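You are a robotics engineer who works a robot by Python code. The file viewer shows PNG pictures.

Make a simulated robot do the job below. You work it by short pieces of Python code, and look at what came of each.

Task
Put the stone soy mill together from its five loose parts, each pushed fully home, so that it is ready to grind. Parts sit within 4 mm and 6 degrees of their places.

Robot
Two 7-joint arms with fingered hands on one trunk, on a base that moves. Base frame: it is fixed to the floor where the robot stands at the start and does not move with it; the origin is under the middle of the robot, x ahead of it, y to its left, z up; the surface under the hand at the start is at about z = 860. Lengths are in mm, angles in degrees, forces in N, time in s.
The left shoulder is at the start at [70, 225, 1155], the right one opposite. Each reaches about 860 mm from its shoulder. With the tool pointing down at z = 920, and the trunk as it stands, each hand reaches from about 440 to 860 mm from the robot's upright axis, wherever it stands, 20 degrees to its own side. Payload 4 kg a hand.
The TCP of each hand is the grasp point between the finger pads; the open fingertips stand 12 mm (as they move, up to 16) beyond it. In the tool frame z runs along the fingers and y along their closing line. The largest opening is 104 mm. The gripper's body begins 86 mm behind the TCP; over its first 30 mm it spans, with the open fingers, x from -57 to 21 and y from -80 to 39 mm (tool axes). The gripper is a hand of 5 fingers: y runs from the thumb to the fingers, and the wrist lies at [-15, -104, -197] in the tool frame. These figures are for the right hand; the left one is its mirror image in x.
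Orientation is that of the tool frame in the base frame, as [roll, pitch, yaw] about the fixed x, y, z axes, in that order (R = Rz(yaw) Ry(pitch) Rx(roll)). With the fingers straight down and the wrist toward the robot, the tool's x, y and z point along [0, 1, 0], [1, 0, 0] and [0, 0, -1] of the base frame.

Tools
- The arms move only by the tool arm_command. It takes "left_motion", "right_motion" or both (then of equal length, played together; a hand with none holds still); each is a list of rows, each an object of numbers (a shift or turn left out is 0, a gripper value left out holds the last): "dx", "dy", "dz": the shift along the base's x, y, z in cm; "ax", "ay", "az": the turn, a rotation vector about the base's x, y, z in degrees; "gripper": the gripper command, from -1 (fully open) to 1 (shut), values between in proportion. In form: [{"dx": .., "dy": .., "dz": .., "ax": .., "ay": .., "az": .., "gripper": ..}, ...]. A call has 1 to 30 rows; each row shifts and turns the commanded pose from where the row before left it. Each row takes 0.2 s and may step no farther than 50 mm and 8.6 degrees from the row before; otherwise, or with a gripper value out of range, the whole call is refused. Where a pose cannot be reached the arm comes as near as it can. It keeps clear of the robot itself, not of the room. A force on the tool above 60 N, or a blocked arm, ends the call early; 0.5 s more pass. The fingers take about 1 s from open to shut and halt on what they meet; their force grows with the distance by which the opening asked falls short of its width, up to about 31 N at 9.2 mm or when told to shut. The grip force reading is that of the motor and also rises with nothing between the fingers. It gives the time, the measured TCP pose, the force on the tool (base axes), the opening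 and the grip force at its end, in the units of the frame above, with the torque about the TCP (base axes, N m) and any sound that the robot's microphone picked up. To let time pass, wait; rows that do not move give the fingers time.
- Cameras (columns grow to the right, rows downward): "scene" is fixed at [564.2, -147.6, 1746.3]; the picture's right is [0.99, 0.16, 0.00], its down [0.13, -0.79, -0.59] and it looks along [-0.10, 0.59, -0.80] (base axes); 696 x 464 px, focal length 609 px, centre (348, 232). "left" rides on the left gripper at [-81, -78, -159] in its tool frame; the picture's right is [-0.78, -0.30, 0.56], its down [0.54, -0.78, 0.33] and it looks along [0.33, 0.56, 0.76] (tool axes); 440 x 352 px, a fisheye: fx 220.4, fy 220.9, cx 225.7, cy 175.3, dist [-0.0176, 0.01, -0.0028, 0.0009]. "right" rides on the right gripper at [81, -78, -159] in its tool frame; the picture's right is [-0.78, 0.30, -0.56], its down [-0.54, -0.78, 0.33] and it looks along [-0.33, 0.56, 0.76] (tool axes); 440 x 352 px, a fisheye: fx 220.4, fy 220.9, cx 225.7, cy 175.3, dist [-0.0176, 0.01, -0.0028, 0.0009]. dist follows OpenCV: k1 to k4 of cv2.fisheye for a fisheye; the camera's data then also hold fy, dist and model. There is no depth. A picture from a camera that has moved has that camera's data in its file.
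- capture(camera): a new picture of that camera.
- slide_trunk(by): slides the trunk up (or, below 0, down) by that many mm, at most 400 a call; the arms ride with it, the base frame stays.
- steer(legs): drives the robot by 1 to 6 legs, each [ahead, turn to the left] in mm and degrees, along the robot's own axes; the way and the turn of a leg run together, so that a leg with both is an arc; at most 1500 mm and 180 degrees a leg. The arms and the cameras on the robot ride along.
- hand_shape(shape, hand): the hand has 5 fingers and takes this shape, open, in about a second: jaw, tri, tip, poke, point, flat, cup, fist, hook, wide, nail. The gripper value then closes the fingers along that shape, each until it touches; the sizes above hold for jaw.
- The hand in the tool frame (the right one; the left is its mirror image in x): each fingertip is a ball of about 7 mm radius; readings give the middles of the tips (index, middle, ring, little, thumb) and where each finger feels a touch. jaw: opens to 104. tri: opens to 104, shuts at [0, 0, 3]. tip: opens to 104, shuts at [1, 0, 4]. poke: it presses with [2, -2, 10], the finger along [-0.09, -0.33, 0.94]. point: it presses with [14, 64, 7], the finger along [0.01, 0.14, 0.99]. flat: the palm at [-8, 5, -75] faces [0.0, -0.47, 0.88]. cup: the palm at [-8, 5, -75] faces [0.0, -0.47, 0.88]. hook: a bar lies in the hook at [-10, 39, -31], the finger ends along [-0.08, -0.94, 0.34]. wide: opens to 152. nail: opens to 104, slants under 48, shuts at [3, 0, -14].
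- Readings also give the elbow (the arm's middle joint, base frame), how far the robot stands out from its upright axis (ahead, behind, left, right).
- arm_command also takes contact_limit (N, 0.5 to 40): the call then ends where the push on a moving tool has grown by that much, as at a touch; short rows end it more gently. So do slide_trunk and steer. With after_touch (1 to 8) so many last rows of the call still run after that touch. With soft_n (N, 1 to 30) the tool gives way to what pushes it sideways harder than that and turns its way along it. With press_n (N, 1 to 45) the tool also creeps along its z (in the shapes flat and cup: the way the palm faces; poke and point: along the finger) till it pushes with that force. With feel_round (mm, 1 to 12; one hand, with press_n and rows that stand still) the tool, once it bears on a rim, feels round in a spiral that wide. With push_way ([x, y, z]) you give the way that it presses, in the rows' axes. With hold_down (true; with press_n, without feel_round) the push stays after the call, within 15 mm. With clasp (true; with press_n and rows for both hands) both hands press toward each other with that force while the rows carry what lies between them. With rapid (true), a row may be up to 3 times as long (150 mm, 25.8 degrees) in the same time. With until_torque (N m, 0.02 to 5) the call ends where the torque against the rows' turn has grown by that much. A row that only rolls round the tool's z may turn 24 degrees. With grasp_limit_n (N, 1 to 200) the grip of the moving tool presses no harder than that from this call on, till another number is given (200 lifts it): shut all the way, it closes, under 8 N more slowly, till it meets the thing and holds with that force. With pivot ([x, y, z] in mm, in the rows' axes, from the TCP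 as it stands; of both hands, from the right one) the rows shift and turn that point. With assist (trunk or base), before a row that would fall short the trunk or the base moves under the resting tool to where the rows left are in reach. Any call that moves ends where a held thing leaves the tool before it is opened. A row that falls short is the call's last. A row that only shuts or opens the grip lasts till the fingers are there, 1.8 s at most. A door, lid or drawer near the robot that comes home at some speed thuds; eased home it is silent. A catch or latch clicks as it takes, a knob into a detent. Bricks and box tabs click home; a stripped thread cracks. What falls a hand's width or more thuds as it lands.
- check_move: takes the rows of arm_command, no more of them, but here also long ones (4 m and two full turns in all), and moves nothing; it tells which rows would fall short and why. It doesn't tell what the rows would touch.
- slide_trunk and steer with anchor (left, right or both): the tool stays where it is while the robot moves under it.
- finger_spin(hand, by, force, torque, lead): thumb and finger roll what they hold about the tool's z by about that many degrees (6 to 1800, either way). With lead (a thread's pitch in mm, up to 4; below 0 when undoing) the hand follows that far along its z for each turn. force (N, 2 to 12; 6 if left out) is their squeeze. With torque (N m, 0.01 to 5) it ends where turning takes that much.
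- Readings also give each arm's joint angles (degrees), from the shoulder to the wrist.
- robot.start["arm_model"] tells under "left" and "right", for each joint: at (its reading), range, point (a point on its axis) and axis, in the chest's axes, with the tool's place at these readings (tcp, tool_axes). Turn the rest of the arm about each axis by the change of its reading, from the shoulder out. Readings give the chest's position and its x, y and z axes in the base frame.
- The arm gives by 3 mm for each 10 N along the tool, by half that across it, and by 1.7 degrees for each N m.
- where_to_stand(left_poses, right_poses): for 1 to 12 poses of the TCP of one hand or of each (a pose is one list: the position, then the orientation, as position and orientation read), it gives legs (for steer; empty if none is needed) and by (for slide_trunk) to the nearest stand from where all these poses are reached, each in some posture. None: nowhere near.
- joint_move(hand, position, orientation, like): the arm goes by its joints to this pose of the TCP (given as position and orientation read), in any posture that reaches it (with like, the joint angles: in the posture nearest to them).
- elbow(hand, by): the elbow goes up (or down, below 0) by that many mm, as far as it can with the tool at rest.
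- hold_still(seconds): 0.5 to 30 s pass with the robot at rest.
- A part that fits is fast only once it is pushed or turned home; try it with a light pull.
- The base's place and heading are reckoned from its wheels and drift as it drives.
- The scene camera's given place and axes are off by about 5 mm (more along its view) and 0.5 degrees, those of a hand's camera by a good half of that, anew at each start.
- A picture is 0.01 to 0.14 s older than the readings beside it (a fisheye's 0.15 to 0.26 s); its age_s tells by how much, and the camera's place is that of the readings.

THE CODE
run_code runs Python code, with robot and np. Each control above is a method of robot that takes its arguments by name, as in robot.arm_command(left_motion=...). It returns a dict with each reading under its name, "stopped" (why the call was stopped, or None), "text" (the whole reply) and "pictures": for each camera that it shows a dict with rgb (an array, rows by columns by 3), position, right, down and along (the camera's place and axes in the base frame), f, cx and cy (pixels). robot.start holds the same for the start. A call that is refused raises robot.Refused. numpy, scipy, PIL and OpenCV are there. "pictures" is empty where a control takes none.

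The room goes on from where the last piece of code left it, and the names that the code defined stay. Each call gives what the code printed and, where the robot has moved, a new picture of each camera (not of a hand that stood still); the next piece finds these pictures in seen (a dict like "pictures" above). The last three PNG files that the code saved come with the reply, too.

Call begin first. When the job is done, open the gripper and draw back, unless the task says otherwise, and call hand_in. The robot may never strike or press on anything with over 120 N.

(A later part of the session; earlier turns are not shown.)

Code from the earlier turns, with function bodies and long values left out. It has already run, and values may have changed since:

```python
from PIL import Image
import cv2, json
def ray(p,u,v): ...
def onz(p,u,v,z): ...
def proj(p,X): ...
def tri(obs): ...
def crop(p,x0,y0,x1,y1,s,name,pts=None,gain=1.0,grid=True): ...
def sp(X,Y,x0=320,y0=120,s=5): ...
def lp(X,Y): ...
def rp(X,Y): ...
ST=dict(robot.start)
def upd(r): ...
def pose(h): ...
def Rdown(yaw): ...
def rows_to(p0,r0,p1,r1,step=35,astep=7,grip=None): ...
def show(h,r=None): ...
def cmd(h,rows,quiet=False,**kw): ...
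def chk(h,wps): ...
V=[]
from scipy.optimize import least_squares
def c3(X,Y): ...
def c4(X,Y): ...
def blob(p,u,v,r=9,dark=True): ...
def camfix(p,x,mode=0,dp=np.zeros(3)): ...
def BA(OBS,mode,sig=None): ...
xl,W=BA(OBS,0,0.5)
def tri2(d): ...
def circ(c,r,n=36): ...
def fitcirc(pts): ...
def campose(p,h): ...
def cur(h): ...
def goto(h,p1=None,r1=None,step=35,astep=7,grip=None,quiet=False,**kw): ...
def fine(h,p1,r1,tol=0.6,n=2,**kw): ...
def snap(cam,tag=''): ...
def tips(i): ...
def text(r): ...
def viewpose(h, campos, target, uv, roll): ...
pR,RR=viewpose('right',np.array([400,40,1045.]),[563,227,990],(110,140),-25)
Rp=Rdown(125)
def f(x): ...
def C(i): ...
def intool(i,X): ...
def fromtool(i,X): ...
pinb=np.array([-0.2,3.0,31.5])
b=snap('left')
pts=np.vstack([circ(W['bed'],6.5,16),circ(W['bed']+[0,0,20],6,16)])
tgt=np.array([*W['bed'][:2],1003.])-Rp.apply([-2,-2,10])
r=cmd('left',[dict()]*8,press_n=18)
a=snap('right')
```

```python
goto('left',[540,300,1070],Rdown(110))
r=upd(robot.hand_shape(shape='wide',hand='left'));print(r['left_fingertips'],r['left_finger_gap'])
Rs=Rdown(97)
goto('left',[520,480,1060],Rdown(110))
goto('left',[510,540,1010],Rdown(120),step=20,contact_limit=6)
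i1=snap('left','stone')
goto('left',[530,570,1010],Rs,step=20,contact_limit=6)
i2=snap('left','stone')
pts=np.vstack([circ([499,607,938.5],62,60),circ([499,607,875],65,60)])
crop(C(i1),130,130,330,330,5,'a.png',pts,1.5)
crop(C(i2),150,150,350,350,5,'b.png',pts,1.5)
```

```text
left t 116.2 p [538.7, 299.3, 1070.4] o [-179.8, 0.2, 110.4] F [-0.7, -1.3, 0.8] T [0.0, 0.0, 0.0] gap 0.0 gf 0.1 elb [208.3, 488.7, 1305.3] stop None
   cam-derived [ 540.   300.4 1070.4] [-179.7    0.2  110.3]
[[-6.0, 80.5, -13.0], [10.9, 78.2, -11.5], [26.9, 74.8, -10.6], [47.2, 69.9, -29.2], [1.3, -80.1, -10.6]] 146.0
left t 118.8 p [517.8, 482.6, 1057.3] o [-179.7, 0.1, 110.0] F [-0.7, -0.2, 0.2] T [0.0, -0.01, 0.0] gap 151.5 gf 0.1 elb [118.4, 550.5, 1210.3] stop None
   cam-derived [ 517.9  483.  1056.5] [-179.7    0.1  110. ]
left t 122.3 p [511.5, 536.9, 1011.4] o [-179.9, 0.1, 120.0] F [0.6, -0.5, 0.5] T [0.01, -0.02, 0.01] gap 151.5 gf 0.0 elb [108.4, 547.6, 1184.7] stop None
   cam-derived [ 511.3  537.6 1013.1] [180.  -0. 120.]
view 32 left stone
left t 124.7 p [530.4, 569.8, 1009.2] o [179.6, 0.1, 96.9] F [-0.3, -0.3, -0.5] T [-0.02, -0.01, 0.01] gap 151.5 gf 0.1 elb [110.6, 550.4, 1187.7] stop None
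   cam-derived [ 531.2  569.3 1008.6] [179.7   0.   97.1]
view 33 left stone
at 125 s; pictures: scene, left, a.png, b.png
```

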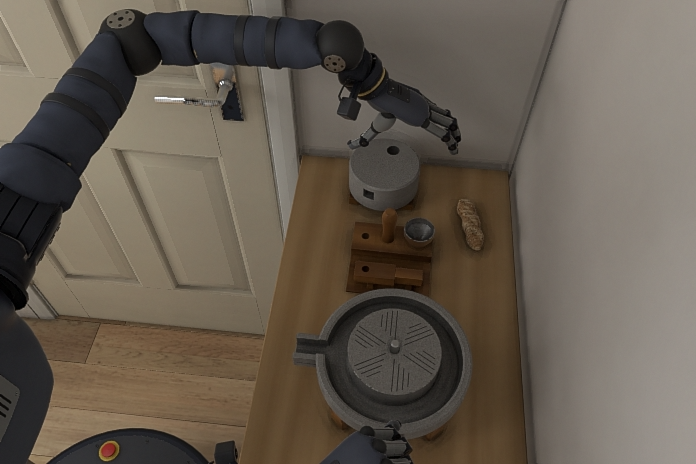

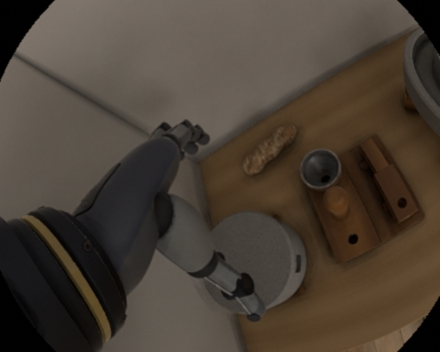

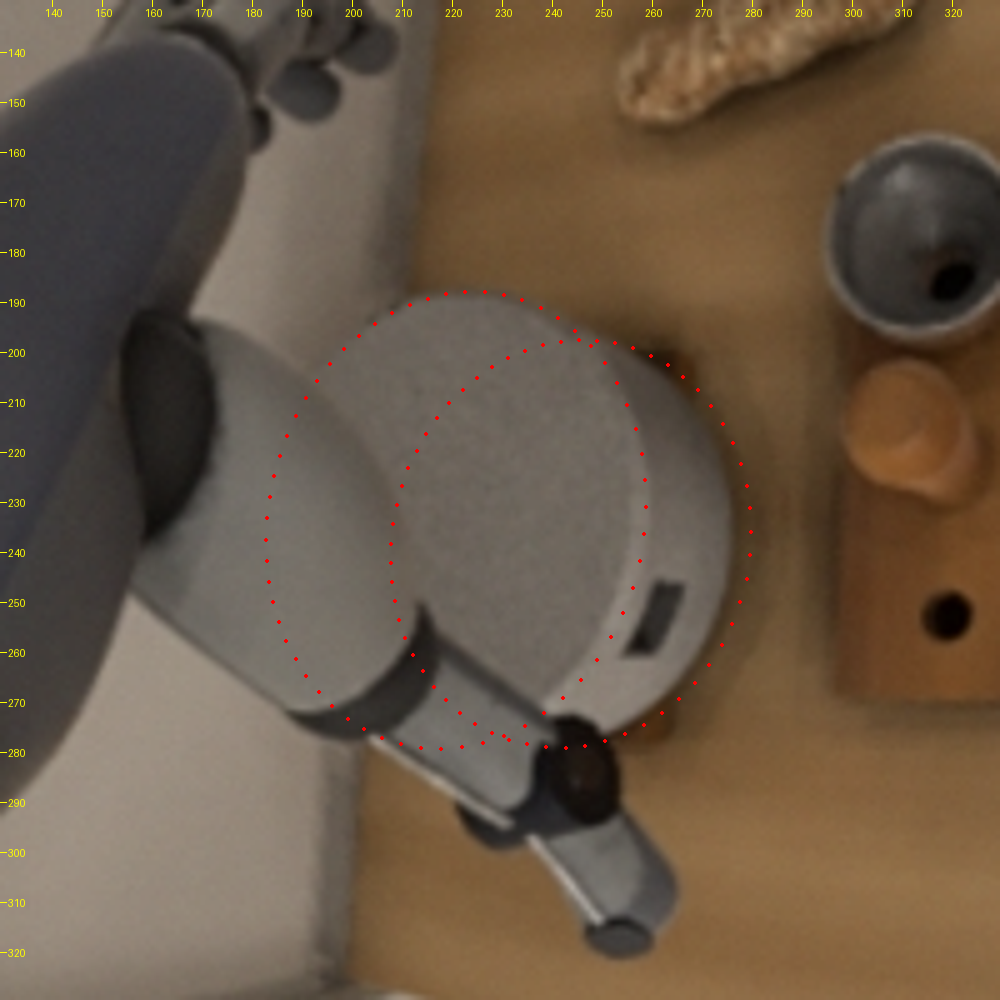

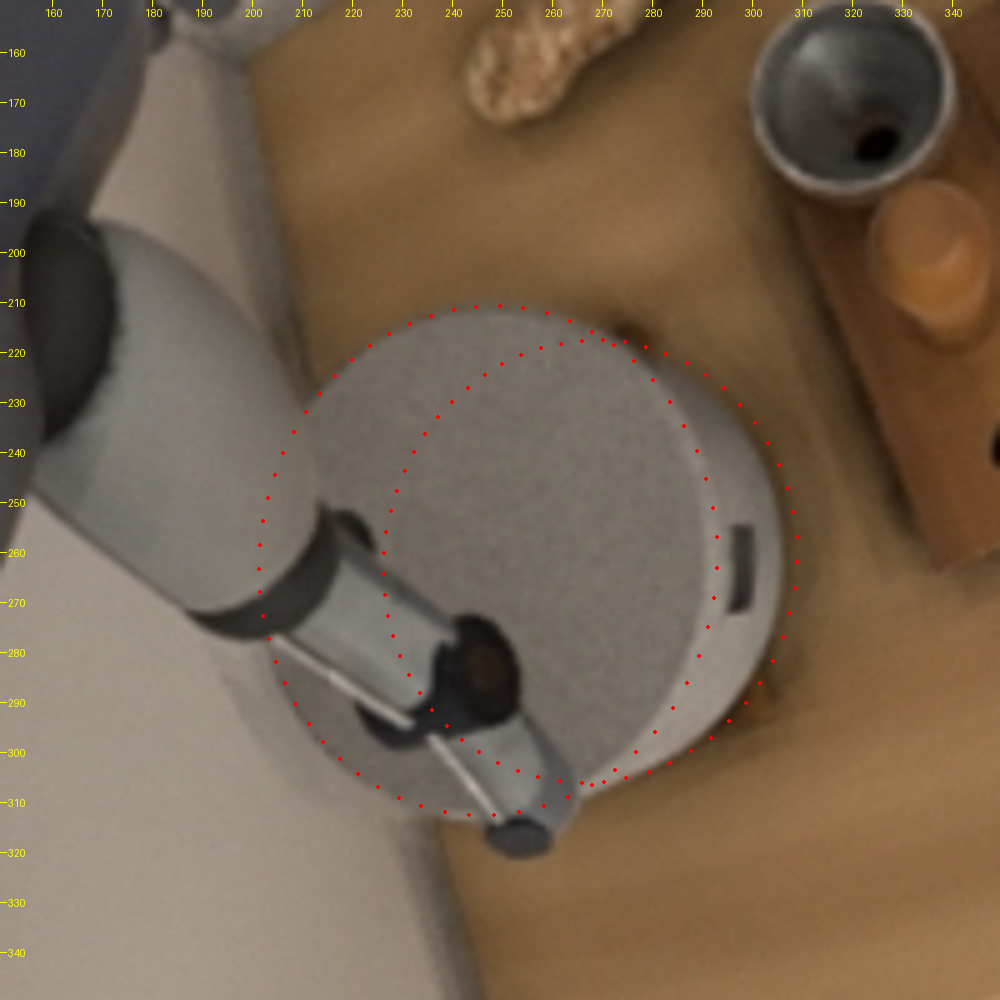

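```python
from scipy.ndimage import map_coordinates, gaussian_filter
from scipy.spatial import ConvexHull
def stonepts(z,n=120):
    x,y,R,zt,zb=z
    return np.vstack([circ([x,y,zt],R-3,n),circ([x,y,zt-3],R,n),circ([x,y,zb+1],R,n)])
def hull(p,X):
    uv=proj(p,X);h=ConvexHull(uv);return uv[h.vertices],h.equations
def edges(p,X):
    im=p['rgb'].astype(float);sat=(im[...,0]-im[...,2])/(im[...,0]+im[...,2]+1)
    sat=gaussian_filter(sat,0.6);g=gaussian_filter(im.mean(2),0.5)
    hv,_=hull(p,X);out=[]
    for a,b in zip(hv,np.roll(hv,-1,0)):
        L=np.linalg.norm(b-a);t=(b-a)/L;n=np.array([t[1],-t[0]])
        for s in np.arange(0.5,max(L,0.6),2.5):
            c=a+t*s;d=np.arange(-6,6.01,0.25);q=c+d[:,None]*n
            pr=map_coordinates(sat,[q[:,1],q[:,0]],order=1)
            if pr[:8].mean()<0.17 and pr[-8:].mean()>0.27:
                mid=(pr[:8].mean()+pr[-8:].mean())/2;k=np.argmax(pr>mid);out.append(q[k])
    return np.array(out)
z=np.array([499,609,64,938.5,880.])
ids=[0,1,2,3,7,15,19,32,33]
for it in range(2):
    E={i:edges(C(i),stonepts(z)) for i in ids}
    def f(z):
        res=[[(z[3]-938.5)*3]]
        for i in ids:
            if len(E[i]):
                _,eq=hull(C(i),stonepts(z));res.append((E[i]@eq[:,:2].T+eq[:,2]).max(1))
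        return np.concatenate(res)
    s=least_squares(f,z,loss='soft_l1',f_scale=0.5,diff_step=1e-4);z=s.x;print(z,np.median(abs(s.fun)),[len(E[i]) for i in ids])
ZS=z
crop(C(33),150,150,350,350,5,'b.png',stonepts(z,50),1.5)
crop(C(19),180,100,300,220,8,'a.png',stonepts(z,50),1.5)
print('wall',[onz(C(32),130+X/5-.5,130+Y/5-.5,860) for X,Y in [(432,50),(418,270),(362,800),(350,980)]])
```

```text
[498.3 609.6  64.8 938.5 878.5] 0.2753631182187988 [35, 47, 82, 63, 68, 66, 68, 72, 83]
[498.3 609.6  64.9 938.5 878.6] 0.25903548976224045 [35, 47, 83, 65, 70, 68, 70, 71, 84]
wall [array([694.6, 702.2, 860. ]), array([597.1, 690.7, 860. ]), array([397.1, 680.3, 860. ]), array([326.1, 674.4, 860. ])]
at 125 s; pictures: b.png, a.png
```

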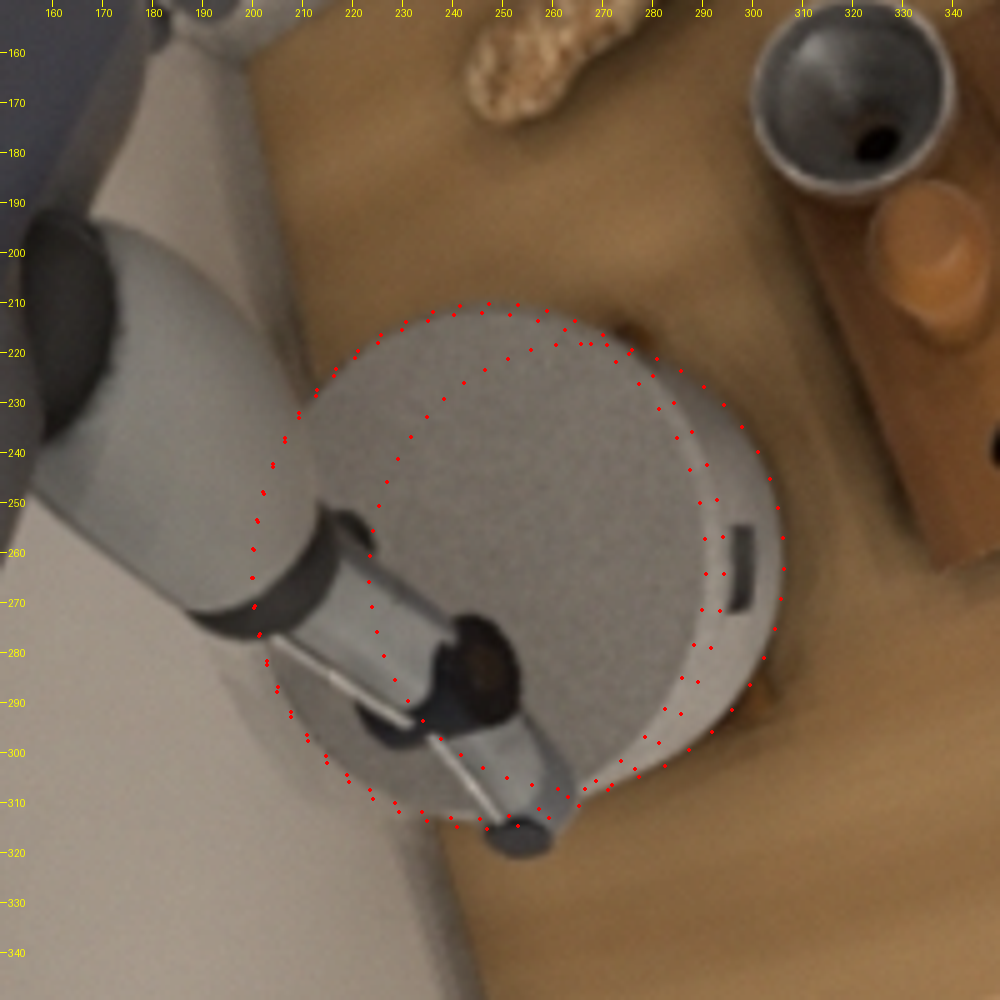

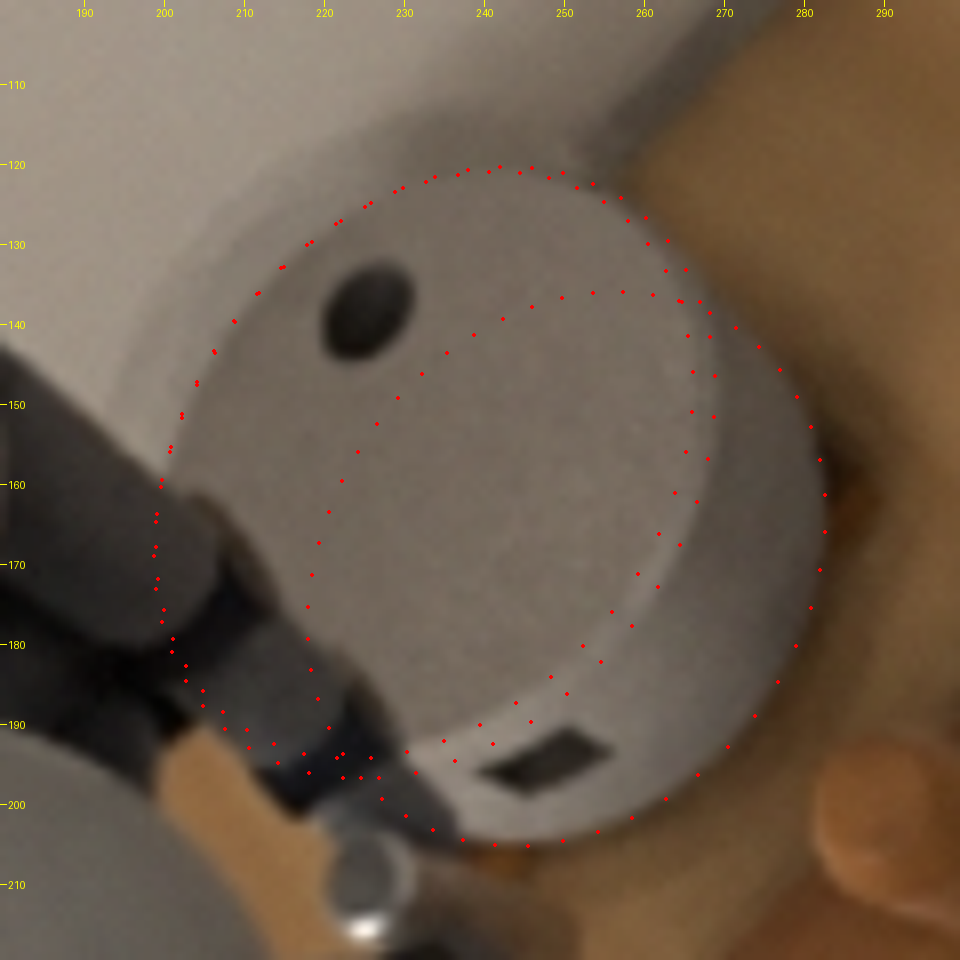

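```python
print(ST['left_fingertips'])
Rs=Rdown(96)
pg=np.array([*ZS[:2],0])-Rs.apply([5,0,0])
print(pg)
goto('left',pg+[0,0,975],Rs,step=15,contact_limit=5)
goto('left',pg+[0,0,940],Rs,step=10,contact_limit=4)
i=snap('left');s=snap('scene')
crop(C(i),130,100,330,340,4,'a.png',np.vstack([stonepts(ZS,40),tips(i)]),1.5)
crop(V[s],290,60,470,230,5,'b.png',None,1.5)
print(intool(i,[*ZS[:2],938.5]))
```

```text
[[-6.2, 82.5, -13.6], [11.1, 82.9, -13.3], [27.0, 83.8, -17.2], [44.8, 75.5, -34.6], [-0.9, -84.0, -14.7]]
[498.8 604.6   0. ]
left t 128.0 p [497.3, 604.7, 975.1] o [-179.9, 0.2, 95.6] F [0.5, 0.4, 0.2] T [-0.01, 0.02, -0.02] gap 151.5 gf 0.0 elb [88.0, 554.6, 1148.7] stop None
   cam-derived [497.4 604.8 975.9] [-180.     0.1   95.6]
left t 129.8 p [500.9, 603.3, 939.2] o [-179.6, -0.1, 96.0] F [0.4, 0.1, 0.1] T [-0.03, -0.01, 0.0] gap 151.5 gf 0.0 elb [89.1, 553.1, 1152.8] stop None
   cam-derived [500.2 604.4 939.6] [-179.8   -0.1   95.9]
view 34 left 
view 35 scene 
[ 5.4 -1.4  1.2]
at 131 s; pictures: scene, left, a.png, b.png
```

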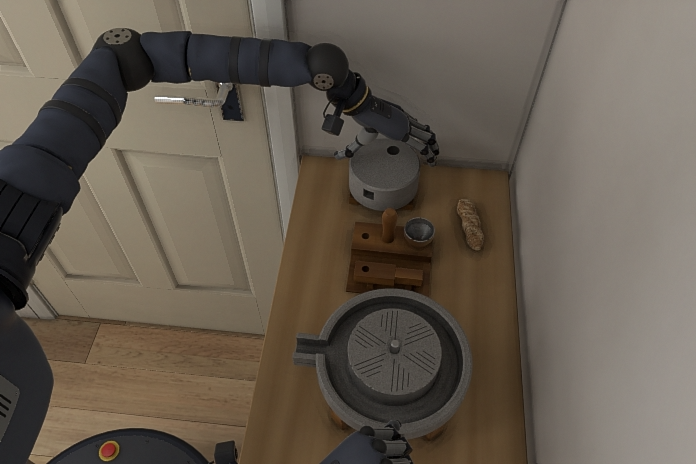

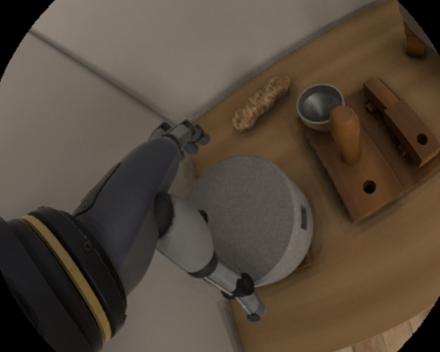

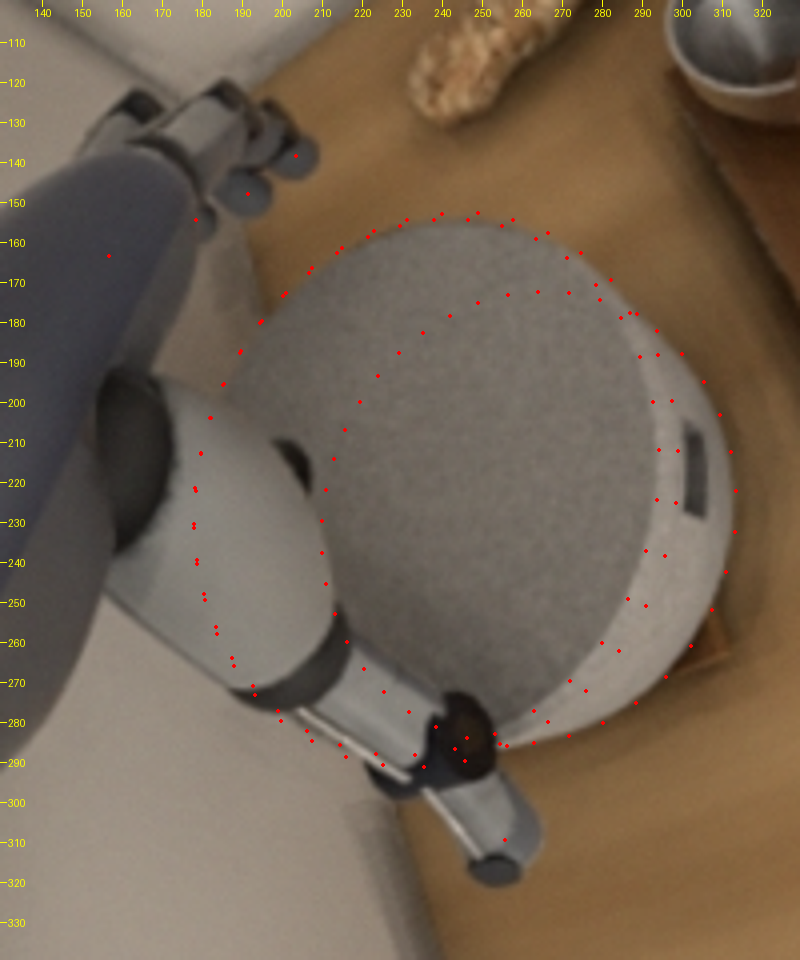

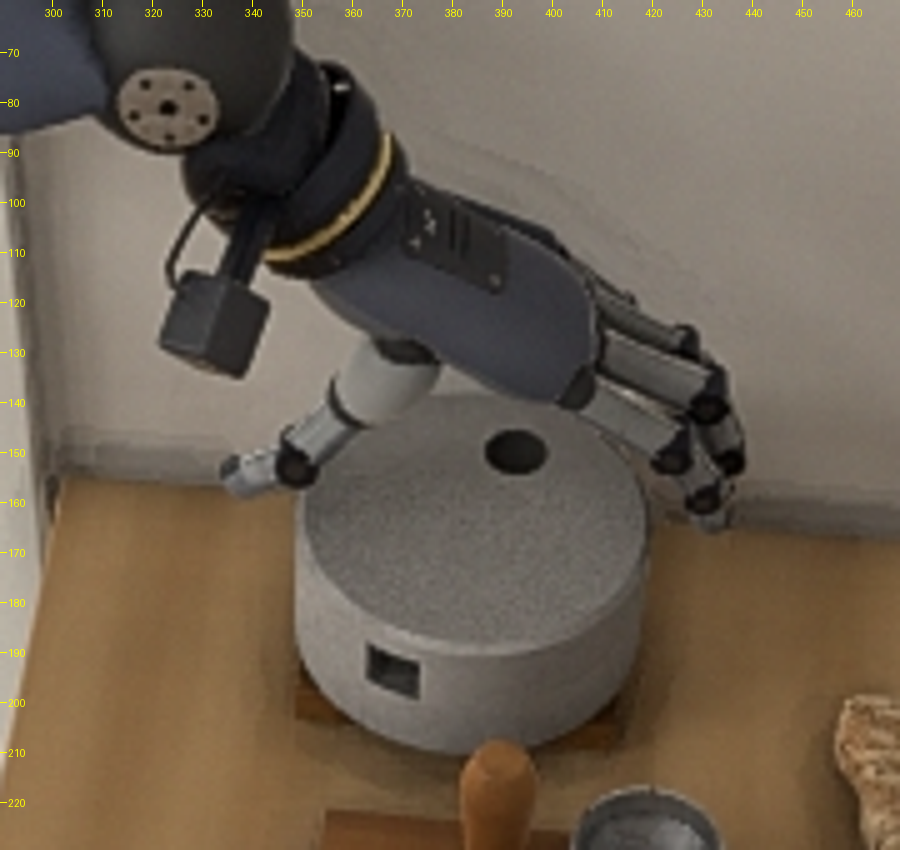

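```python
r=cmd('left',[dict(dx=-0.1,dz=-0.3)]+[dict(dz=-0.3)]*14,contact_limit=4);text(r)
i=snap('left');s=snap('scene')
print(V[i]['tcp'],intool(i,[*ZS[:2],938.5]))
crop(C(i),130,90,340,340,4,'a.png',tips(i),1.5)
crop(V[s],320,110,450,230,7,'b.png',None,1.5)
```

```text
left t 133.4 p [497.7, 603.0, 915.3] o [-179.4, -0.2, 96.1] F [-0.4, 0.1, 2.9] T [-0.01, 0.15, -0.03] gap 151.5 gf 0.0 elb [89.5, 557.0, 1153.8] stop stopped in row 11 (left hand): the force on the tool changed by as much as was asked; the commanded pose now lies on the row's line, as far along as the tool got
time_s: 133.4 | left_position: [497.7, 603.0, 915.3] | left_orientation: [-179.4, -0.2, 96.1] | left_contact_force: [-0.4, 0.1, 2.9] | left_ft_torque: [-0.01, 0.15, -0.03] | left_finger_gap: 151.5 | left_finger_force: 0.0 | left_fingertips: [[-6.2, 82.5, -13.6], [11.1, 82.9, -13.3], [27.0, 83.8, -17.2], [44.8, 75.5, -34.6], [-0.1, -83.5, -14.9]] | left_touch: [-, -, -, -, [1.2, -63.8, -19.1]] | stopped in row 11 (left hand): the force on the tool changed by as much as was asked; the commanded pose now lies on the row's line, as far along as the tool got
view 36 left 
view 37 scene 
[497.9 604.5 917. ] [  5.2   0.8 -21.5]
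at 134 s; pictures: scene, left, a.png, b.png
```

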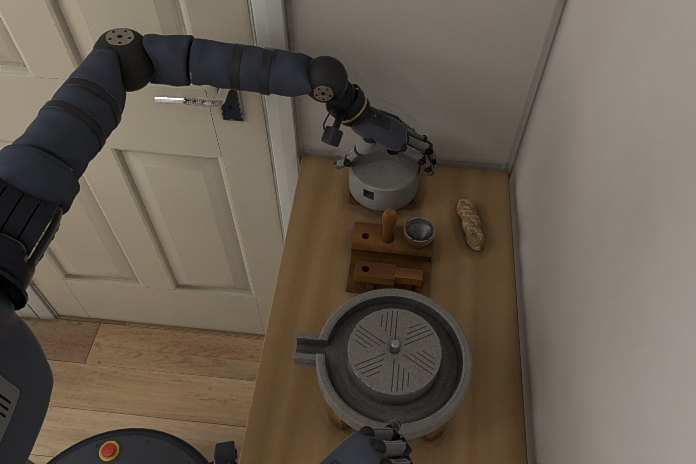

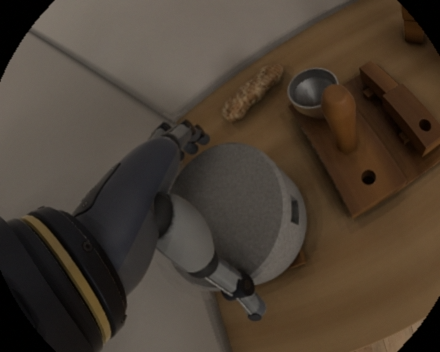

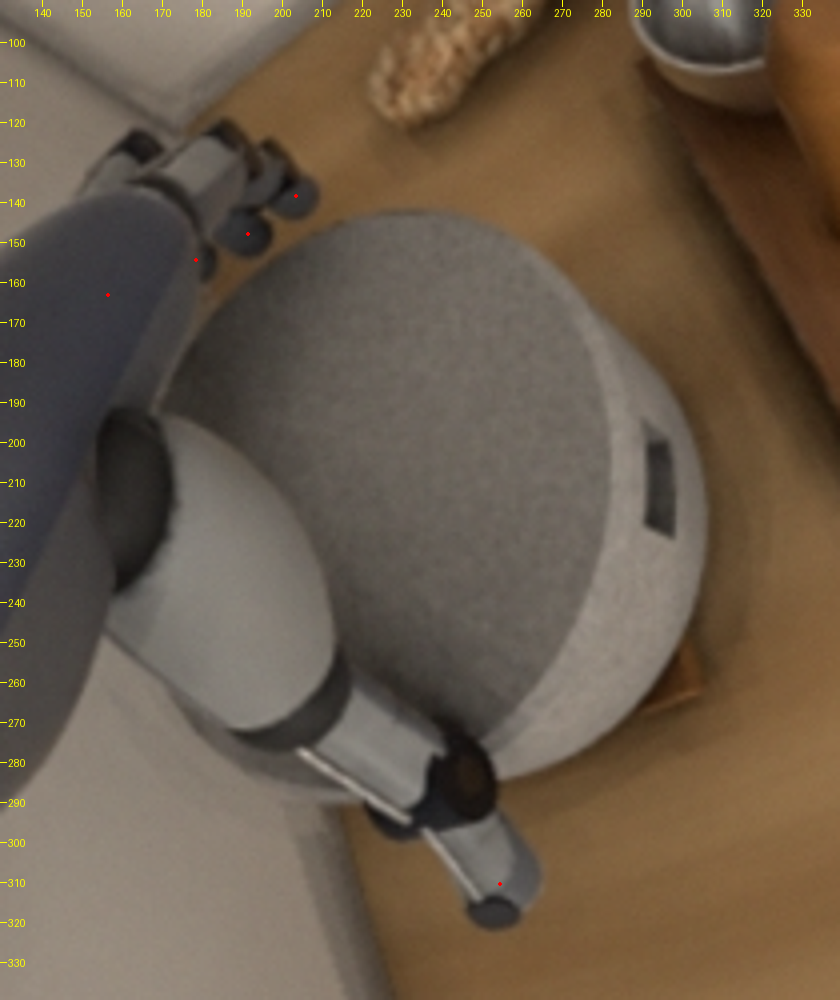

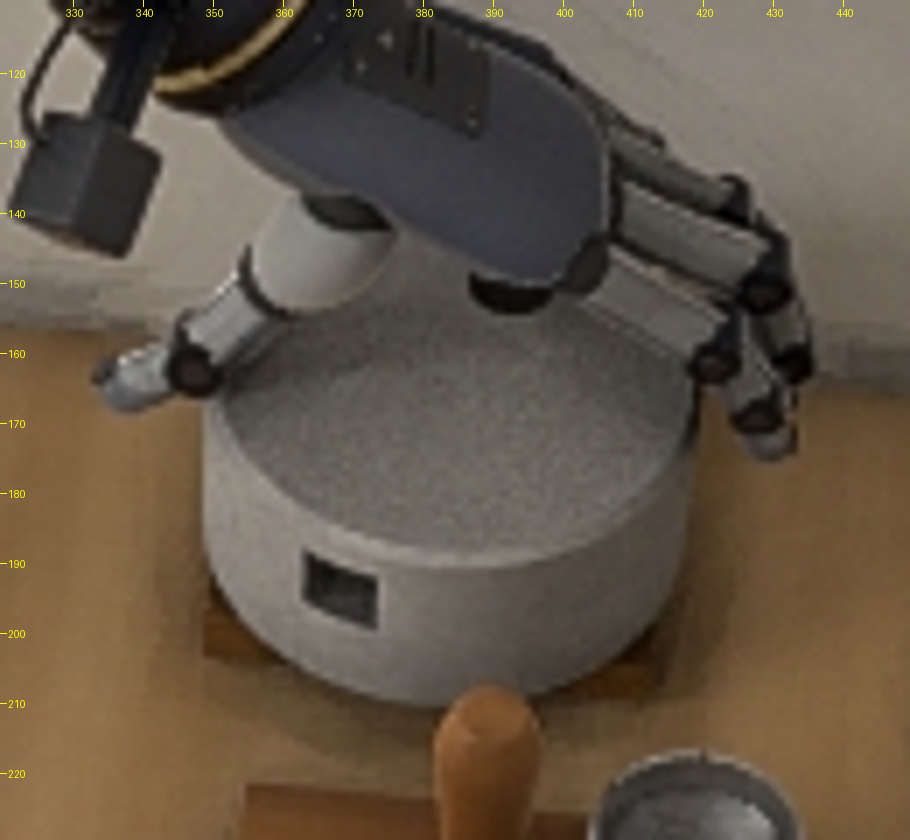

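```python
goto('left',[498,600,1010],Rs,step=15)
goto('left',[520,420,1080],Rdown(80))
goto('left',[510,215,1070],Rdown(50),step=25)
def sideview(i,j,name,ext=(-110,110,-110,30),s=4):
    # resample view i onto the tool y-z plane of view j
    yy,zz=np.meshgrid(np.arange(ext[0],ext[1],1/s),np.arange(ext[2],ext[3],1/s))
    X=fromtool(j,np.stack([0*yy.ravel(),yy.ravel(),zz.ravel()],1))
    uv=proj(C(i),X).astype(np.float32)
    im=cv2.remap(V[i]['rgb'],uv[:,0].reshape(yy.shape),uv[:,1].reshape(yy.shape),cv2.INTER_CUBIC)
    im=np.clip(im*1.5,0,255).astype(np.uint8).copy()
    for y in range(-100,101,20): cv2.line(im,((y-ext[0])*s,0),((y-ext[0])*s,8),(255,255,0));cv2.putText(im,str(y),((y-ext[0])*s-10,20),0,0.4,(255,255,0))
    for z in range(-100,21,20): cv2.line(im,(0,(z-ext[2])*s),(8,(z-ext[2])*s),(255,255,0));cv2.putText(im,str(z),(10,(z-ext[2])*s+4),0,0.4,(255,255,0))
    for t in V[j]['tips']: cv2.circle(im,(int((t[1]-ext[0])*s),int((t[2]-ext[2])*s)),2,(255,0,0),-1)
    Image.fromarray(im).save(name)
r=cmd('left',[dict(gripper=-0.7)],grasp_limit_n=200);print(r['left_fingertips'])
a=snap('right');b=snap('left');sideview(a,b,'a.png')
r=upd(robot.hand_shape(shape='tip',hand='left'));print(r['left_fingertips'])
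a=snap('right');b=snap('left');sideview(a,b,'b.png')
r=cmd('left',[dict(gripper=-0.7)]);print(r['left_fingertips'])
a=snap('right');b=snap('left');sideview(a,b,'c.png')
```

```text
left t 136.2 p [498.1, 599.0, 1007.2] o [-179.9, -0.2, 96.0] F [0.2, 1.1, 0.1] T [0.0, 0.0, 0.0] gap 151.6 gf 0.0 elb [89.5, 555.5, 1155.6] stop None
   cam-derived [ 498.3  598.7 1006.5] [-179.8   -0.1   95.9]
left t 137.9 p [520.0, 418.8, 1080.6] o [179.6, 0.3, 80.4] F [-0.6, 0.3, 0.5] T [0.02, -0.01, 0.01] gap 151.6 gf 0.0 elb [126.6, 544.7, 1224.3] stop None
   cam-derived [ 520.3  419.3 1080.6] [179.6   0.4  80.4]
left t 140.3 p [508.5, 216.1, 1072.7] o [179.9, 0.0, 49.9] F [0.4, -0.4, -0.8] T [0.0, 0.02, 0.01] gap 151.6 gf 0.0 elb [204.3, 495.8, 1288.7] stop None
   cam-derived [ 507.6  215.5 1071.4] [-180.     0.    49.9]
left t 141.7 p [508.7, 215.8, 1072.8] o [179.9, 0.0, 49.9] F [0.4, 0.3, 0.0] T [0.0, 0.03, 0.03] gap 129.4 gf 0.0 elb [204.3, 495.8, 1288.7] stop None
[[-5.5, 69.1, -4.7], [10.7, 71.6, -3.8], [26.5, 71.8, -6.6], [42.6, 69.1, -28.1], [-0.1, -69.3, -4.6]]
view 38 right 
view 39 left 
[[-0.9, 58.6, 1.8], [9.7, -2.9, -44.2], [25.3, -7.0, -50.2], [36.3, -7.5, -55.2], [0.2, -58.6, 1.6]]
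view 40 right 
view 41 left 
left t 147.0 p [508.7, 215.8, 1072.7] o [179.9, 0.0, 49.9] F [0.3, 0.0, -0.5] T [-0.04, -0.02, -0.01] gap 93.5 gf 0.1 elb [204.3, 495.8, 1288.7] stop None
[[0.4, 47.8, 5.5], [8.6, -3.6, -46.8], [24.7, -7.2, -56.2], [36.7, -7.5, -62.6], [-1.3, -50.9, 4.5]]
view 42 right 
view 43 left
at 148 s; pictures: scene, left, a.png, b.png, c.png
```

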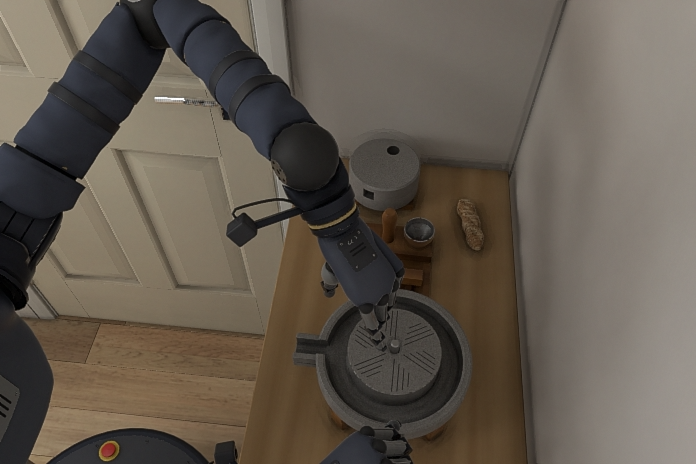

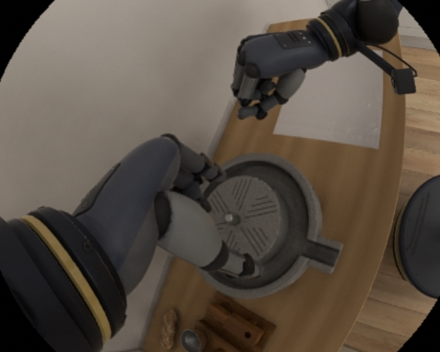

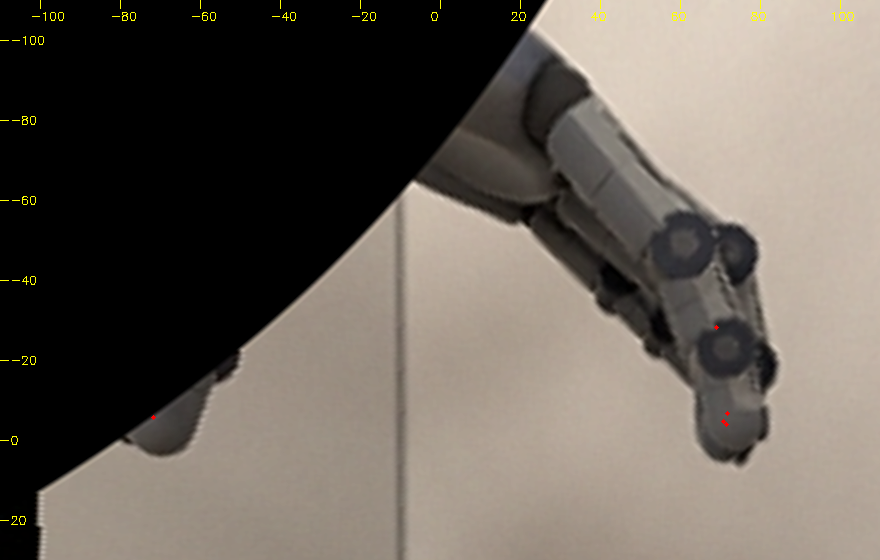

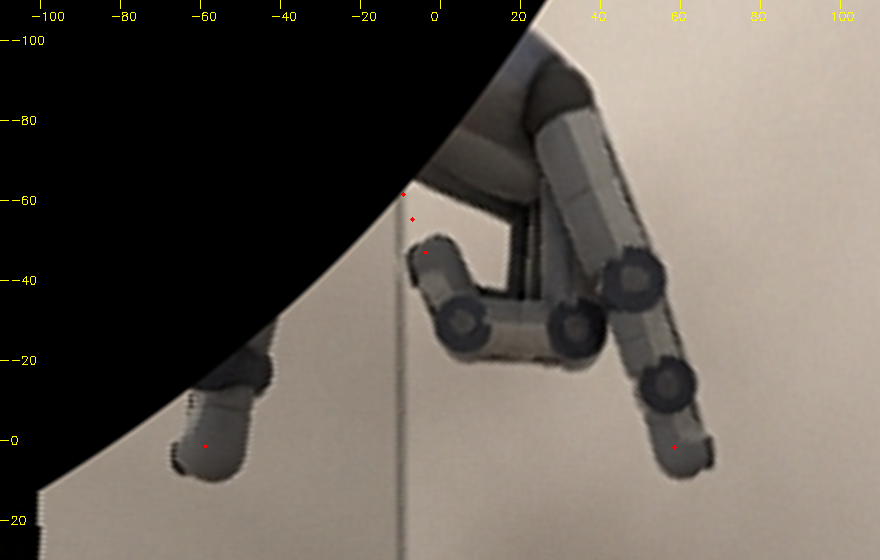

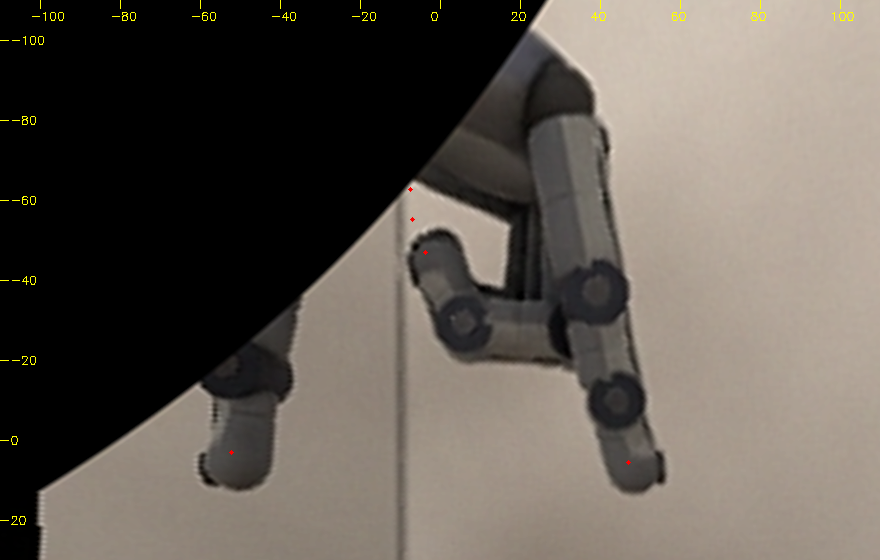

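```python
goto('right',pR+[-25,-45,10],RR,step=20)
goto('left',[525,195,1045],Rdown(50),step=25)
r=upd(robot.hand_shape(shape='wide',hand='left'))
for g,n in ((-0.85,'a'),(-0.72,'b'),(-0.6,'c')):
    r=cmd('left',[dict(gripper=g),dict(),dict()]);print(r['left_fingertips'])
    a=snap('right');b=snap('left');sideview(a,b,n+'.png')
```

```text
right t 149.1 p [561.9, 39.3, 1027.9] o [128.4, 6.9, 129.8] F [0.2, -0.8, -0.5] T [0.03, 0.04, -0.05] gap 0.0 gf 0.1 elb [327.8, -407.1, 1061.8] stop None
   cam-derived [ 561.4   40.4 1027.4] [128.3   6.8 129.7]
left t 149.9 p [524.8, 196.8, 1044.9] o [-180.0, 0.0, 49.9] F [0.1, 0.5, 0.0] T [0.01, 0.01, 0.0] gap 93.3 gf 0.0 elb [227.0, 480.8, 1293.1] stop None
   cam-derived [ 525.1  196.8 1045.5] [-179.9   -0.    50. ]
left t 152.1 p [524.6, 197.2, 1044.9] o [179.9, 0.0, 49.9] F [0.5, 0.3, -0.3] T [0.01, -0.01, 0.0] gap 140.5 gf 0.0 elb [229.3, 478.6, 1295.3] stop None
[[-5.5, 76.3, -8.5], [11.8, 77.2, -8.1], [27.8, 78.2, -12.0], [44.7, 72.7, -33.2], [0.0, -77.2, -7.3]]
view 44 right 
view 45 left 
left t 154.4 p [524.6, 197.2, 1044.9] o [179.9, 0.0, 49.9] F [-0.2, 0.7, -0.1] T [-0.01, -0.02, 0.02] gap 131.7 gf 0.1 elb [229.3, 478.6, 1295.3] stop None
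[[-5.6, 72.5, -5.7], [10.6, 71.7, -5.6], [26.6, 73.3, -7.5], [44.1, 69.8, -29.4], [-1.3, -72.4, -6.4]]
view 46 right 
view 47 left 
left t 156.7 p [524.6, 197.2, 1044.9] o [179.9, 0.0, 49.9] F [0.6, -0.2, -0.4] T [-0.01, 0.0, 0.01] gap 119.2 gf 0.0 elb [229.3, 478.6, 1295.3] stop None
[[-6.4, 67.5, -1.7], [10.8, 67.9, -0.4], [26.7, 67.4, -5.2], [44.4, 65.2, -25.6], [-0.2, -68.5, -2.5]]
view 48 right 
view 49 left
at 158 s; pictures: scene, right, left, a.png, b.png, c.png
```

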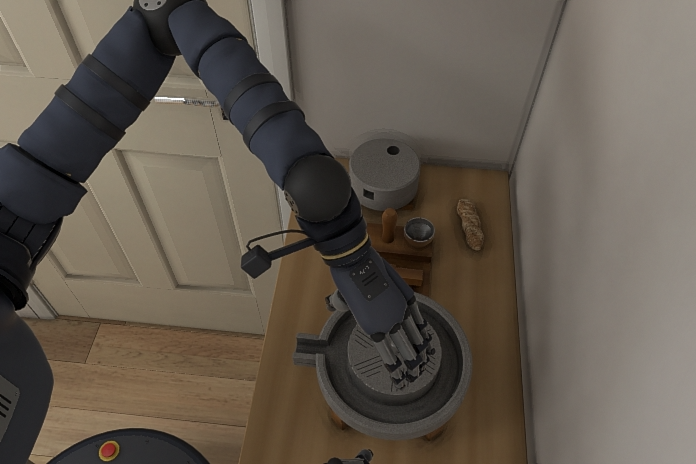

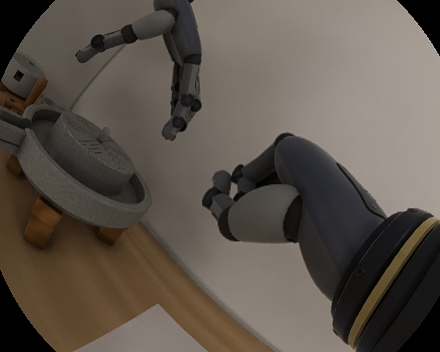

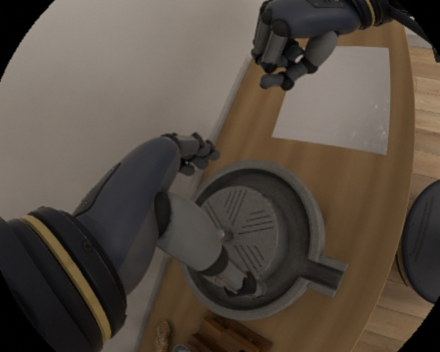

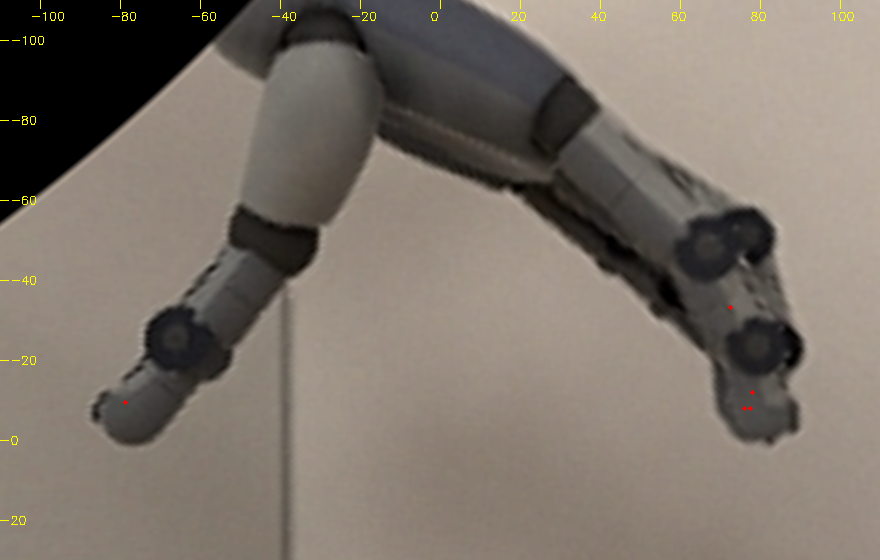

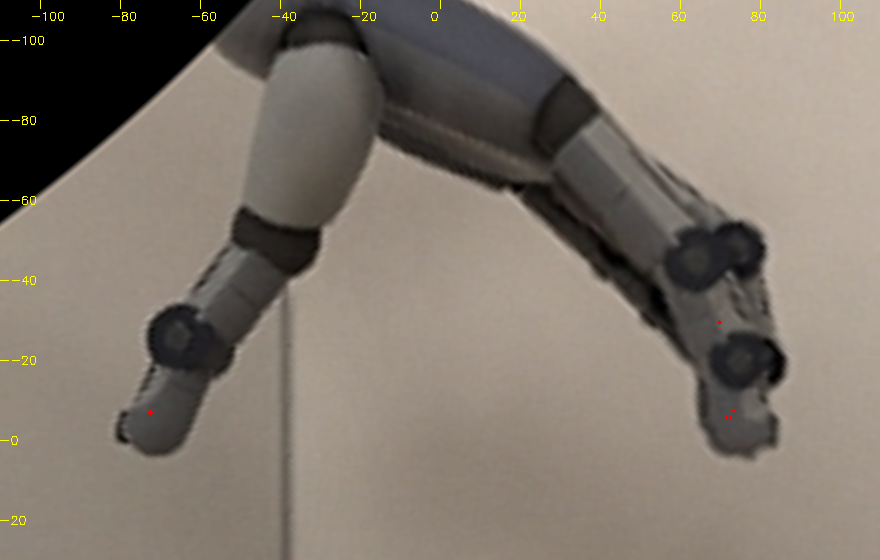

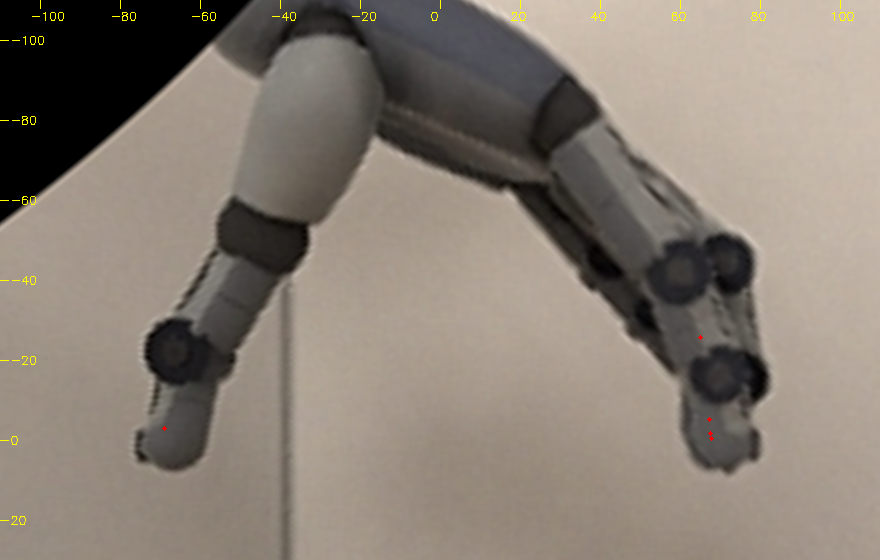

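```python
goto('left',[520,300,1070],Rdown(70),grip=-1)
goto('left',[510,500,1040],Rs)
pg=np.array([*ZS[:2],0])-Rs.apply([6,5,0]);print(pg)
goto('left',pg+[0,0,985],Rs,step=20,contact_limit=5)
goto('left',pg+[0,0,940],Rs,step=10,contact_limit=4)
goto('left',pg+[0,0,923],Rs,step=5,contact_limit=4)
i=snap('left');print(intool(i,[*ZS[:2],938.5]))
```

```text
left t 158.9 p [521.9, 300.0, 1071.8] o [-180.0, -0.1, 69.8] F [-1.2, -0.8, 0.1] T [-0.01, 0.01, -0.02] gap 151.8 gf 0.1 elb [166.0, 514.4, 1276.3] stop None
   cam-derived [ 523.8  301.5 1070.7] [-179.9   -0.1   69.7]
left t 160.5 p [506.2, 500.5, 1037.7] o [-180.0, 0.1, 96.5] F [-0.1, -0.1, 0.5] T [0.03, -0.01, 0.0] gap 151.8 gf 0.1 elb [99.6, 551.9, 1183.3] stop None
   cam-derived [ 506.8  501.1 1037.9] [180.   -0.   96.4]
[494.  603.1  -0. ]
left t 165.5 p [494.6, 597.7, 984.6] o [-180.0, -0.1, 95.8] F [-0.3, 0.3, 0.2] T [0.01, -0.02, -0.02] gap 151.8 gf 0.0 elb [85.0, 553.2, 1144.4] stop None
   cam-derived [494.9 599.6 983.5] [-179.9    0.    95.8]
left t 167.7 p [492.9, 602.8, 941.0] o [-179.9, -0.2, 95.8] F [0.8, 0.0, 0.3] T [0.03, 0.01, -0.03] gap 151.8 gf 0.0 elb [82.4, 555.4, 1135.7] stop None
   cam-derived [494.8 603.3 941.6] [-179.9   -0.1   95.8]
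left t 168.9 p [494.0, 603.3, 923.1] o [-179.9, -0.1, 95.8] F [-0.6, 0.6, 0.7] T [0.01, -0.03, 0.0] gap 151.8 gf 0.1 elb [84.8, 555.5, 1135.5] stop None
   cam-derived [494.  602.8 924.1] [-179.9   -0.1   95.7]
view 50 left 
[  6.4   4.9 -14.3]
at 169 s; pictures: scene, left
```

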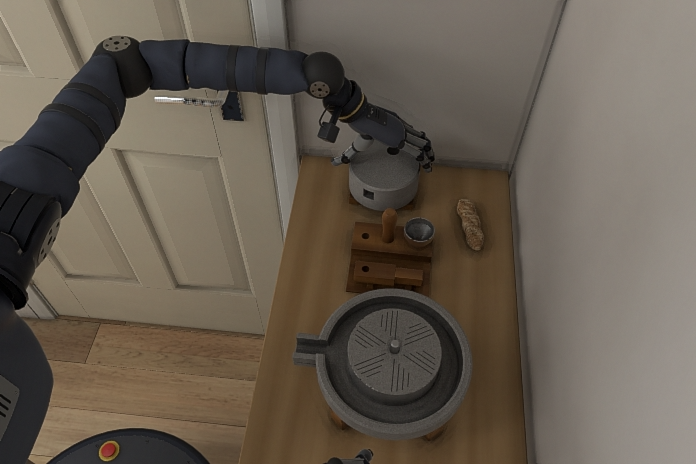

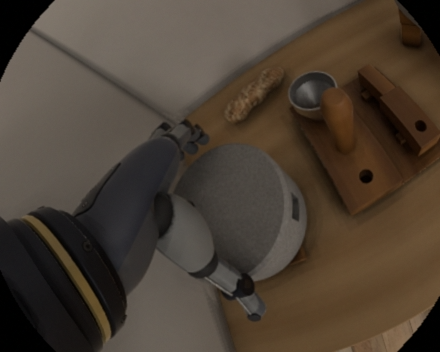

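```python
r=cmd('left',[dict(dz=-0.2)],contact_limit=4)
r=cmd('left',[dict(gripper=-0.8),dict(gripper=-0.6),dict(),dict()],grasp_limit_n=200);text(r)
r=cmd('left',[dict(gripper=1)]);text(r)
r=upd(robot.hold_still(seconds=1));text(r)
i=snap('left');s=snap('scene');print(V[i]['tcp'],intool(i,[*ZS[:2],938.5]))
crop(C(i),130,90,340,340,4,'a.png',stonepts(ZS,40),1.5)
crop(V[s],320,110,450,230,7,'b.png',None,1.5)
```

```text
left t 170.1 p [492.7, 603.4, 921.1] o [180.0, 0.0, 96.3] F [-0.4, -0.4, -0.5] T [0.02, 0.0, 0.01] gap 151.8 gf 0.0 elb [82.3, 557.0, 1131.4] stop None
left t 172.0 p [493.3, 602.8, 924.1] o [179.7, -0.1, 95.8] F [2.1, 0.1, 3.1] T [-0.02, -0.11, -0.11] gap 130.4 gf 30.8 elb [82.3, 557.0, 1131.4] stop None
time_s: 172.0 | left_position: [493.3, 602.8, 924.1] | left_orientation: [179.7, -0.1, 95.8] | left_contact_force: [2.1, 0.1, 3.1] | left_mean force: [0.86, 0.18, 1.51] | left_ft_torque: [-0.02, -0.11, -0.11] | left_finger_gap: 130.4 | left_finger_force: 30.8 | left_fingertips: [[-6.1, 72.9, -7.3], [11.1, 73.7, -6.6], [27.5, 70.7, -6.9], [42.4, 62.1, -23.1], [-1.0, -67.6, -3.1]] | left_touch: [[-6.3, 68.4, -11.9], [10.8, 69.0, -5.8], [26.8, 65.8, -8.7], -, [-0.5, -60.4, -13.5]]
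left t 172.3 p [493.5, 602.9, 924.0] o [179.6, 0.0, 95.9] F [3.1, 0.5, 2.9] T [-0.04, -0.18, -0.06] gap 129.9 gf 31.1 elb [79.4, 551.6, 1135.7] stop None
time_s: 172.3 | left_position: [493.5, 602.9, 924.0] | left_orientation: [179.6, 0.0, 95.9] | left_contact_force: [3.1, 0.5, 2.9] | left_mean force: [2.7, 1.08, 3.83] | left_ft_torque: [-0.04, -0.18, -0.06] | left_finger_gap: 129.9 | left_finger_force: 31.1 | left_fingertips: [[-6.2, 72.9, -6.8], [11.1, 73.7, -6.6], [27.5, 70.7, -6.9], [42.4, 62.1, -23.1], [-1.0, -67.6, -3.1]] | left_touch: [[-5.3, 68.2, -12.1], [10.9, 68.5, -6.3], [27.0, 66.4, -9.2], -, [-0.3, -60.2, -13.2]]
time_s: 173.3 | left_position: [495.0, 603.7, 923.9] | left_orientation: [179.4, -0.1, 96.0] | left_contact_force: [3.0, 0.0, 1.8] | left_mean force: [3.09, 0.66, 2.53] | left_ft_torque: [-0.02, -0.24, -0.04] | left_finger_gap: 129.2 | left_finger_force: 31.2 | left_fingertips: [[-6.3, 72.0, -5.7], [10.1, 73.0, -5.4], [28.4, 70.2, -5.6], [42.4, 62.1, -23.1], [-0.1, -67.7, -3.7]] | left_touch: [[-5.6, 67.3, -12.5], [10.6, 68.2, -4.7], [26.2, 64.7, -8.7], -, [-0.5, -61.3, -12.6]]
view 51 left 
view 52 scene 
[496.1 602.8 923.4] [  6.6   3.  -15.1]
at 174 s; pictures: scene, left, a.png, b.png
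```

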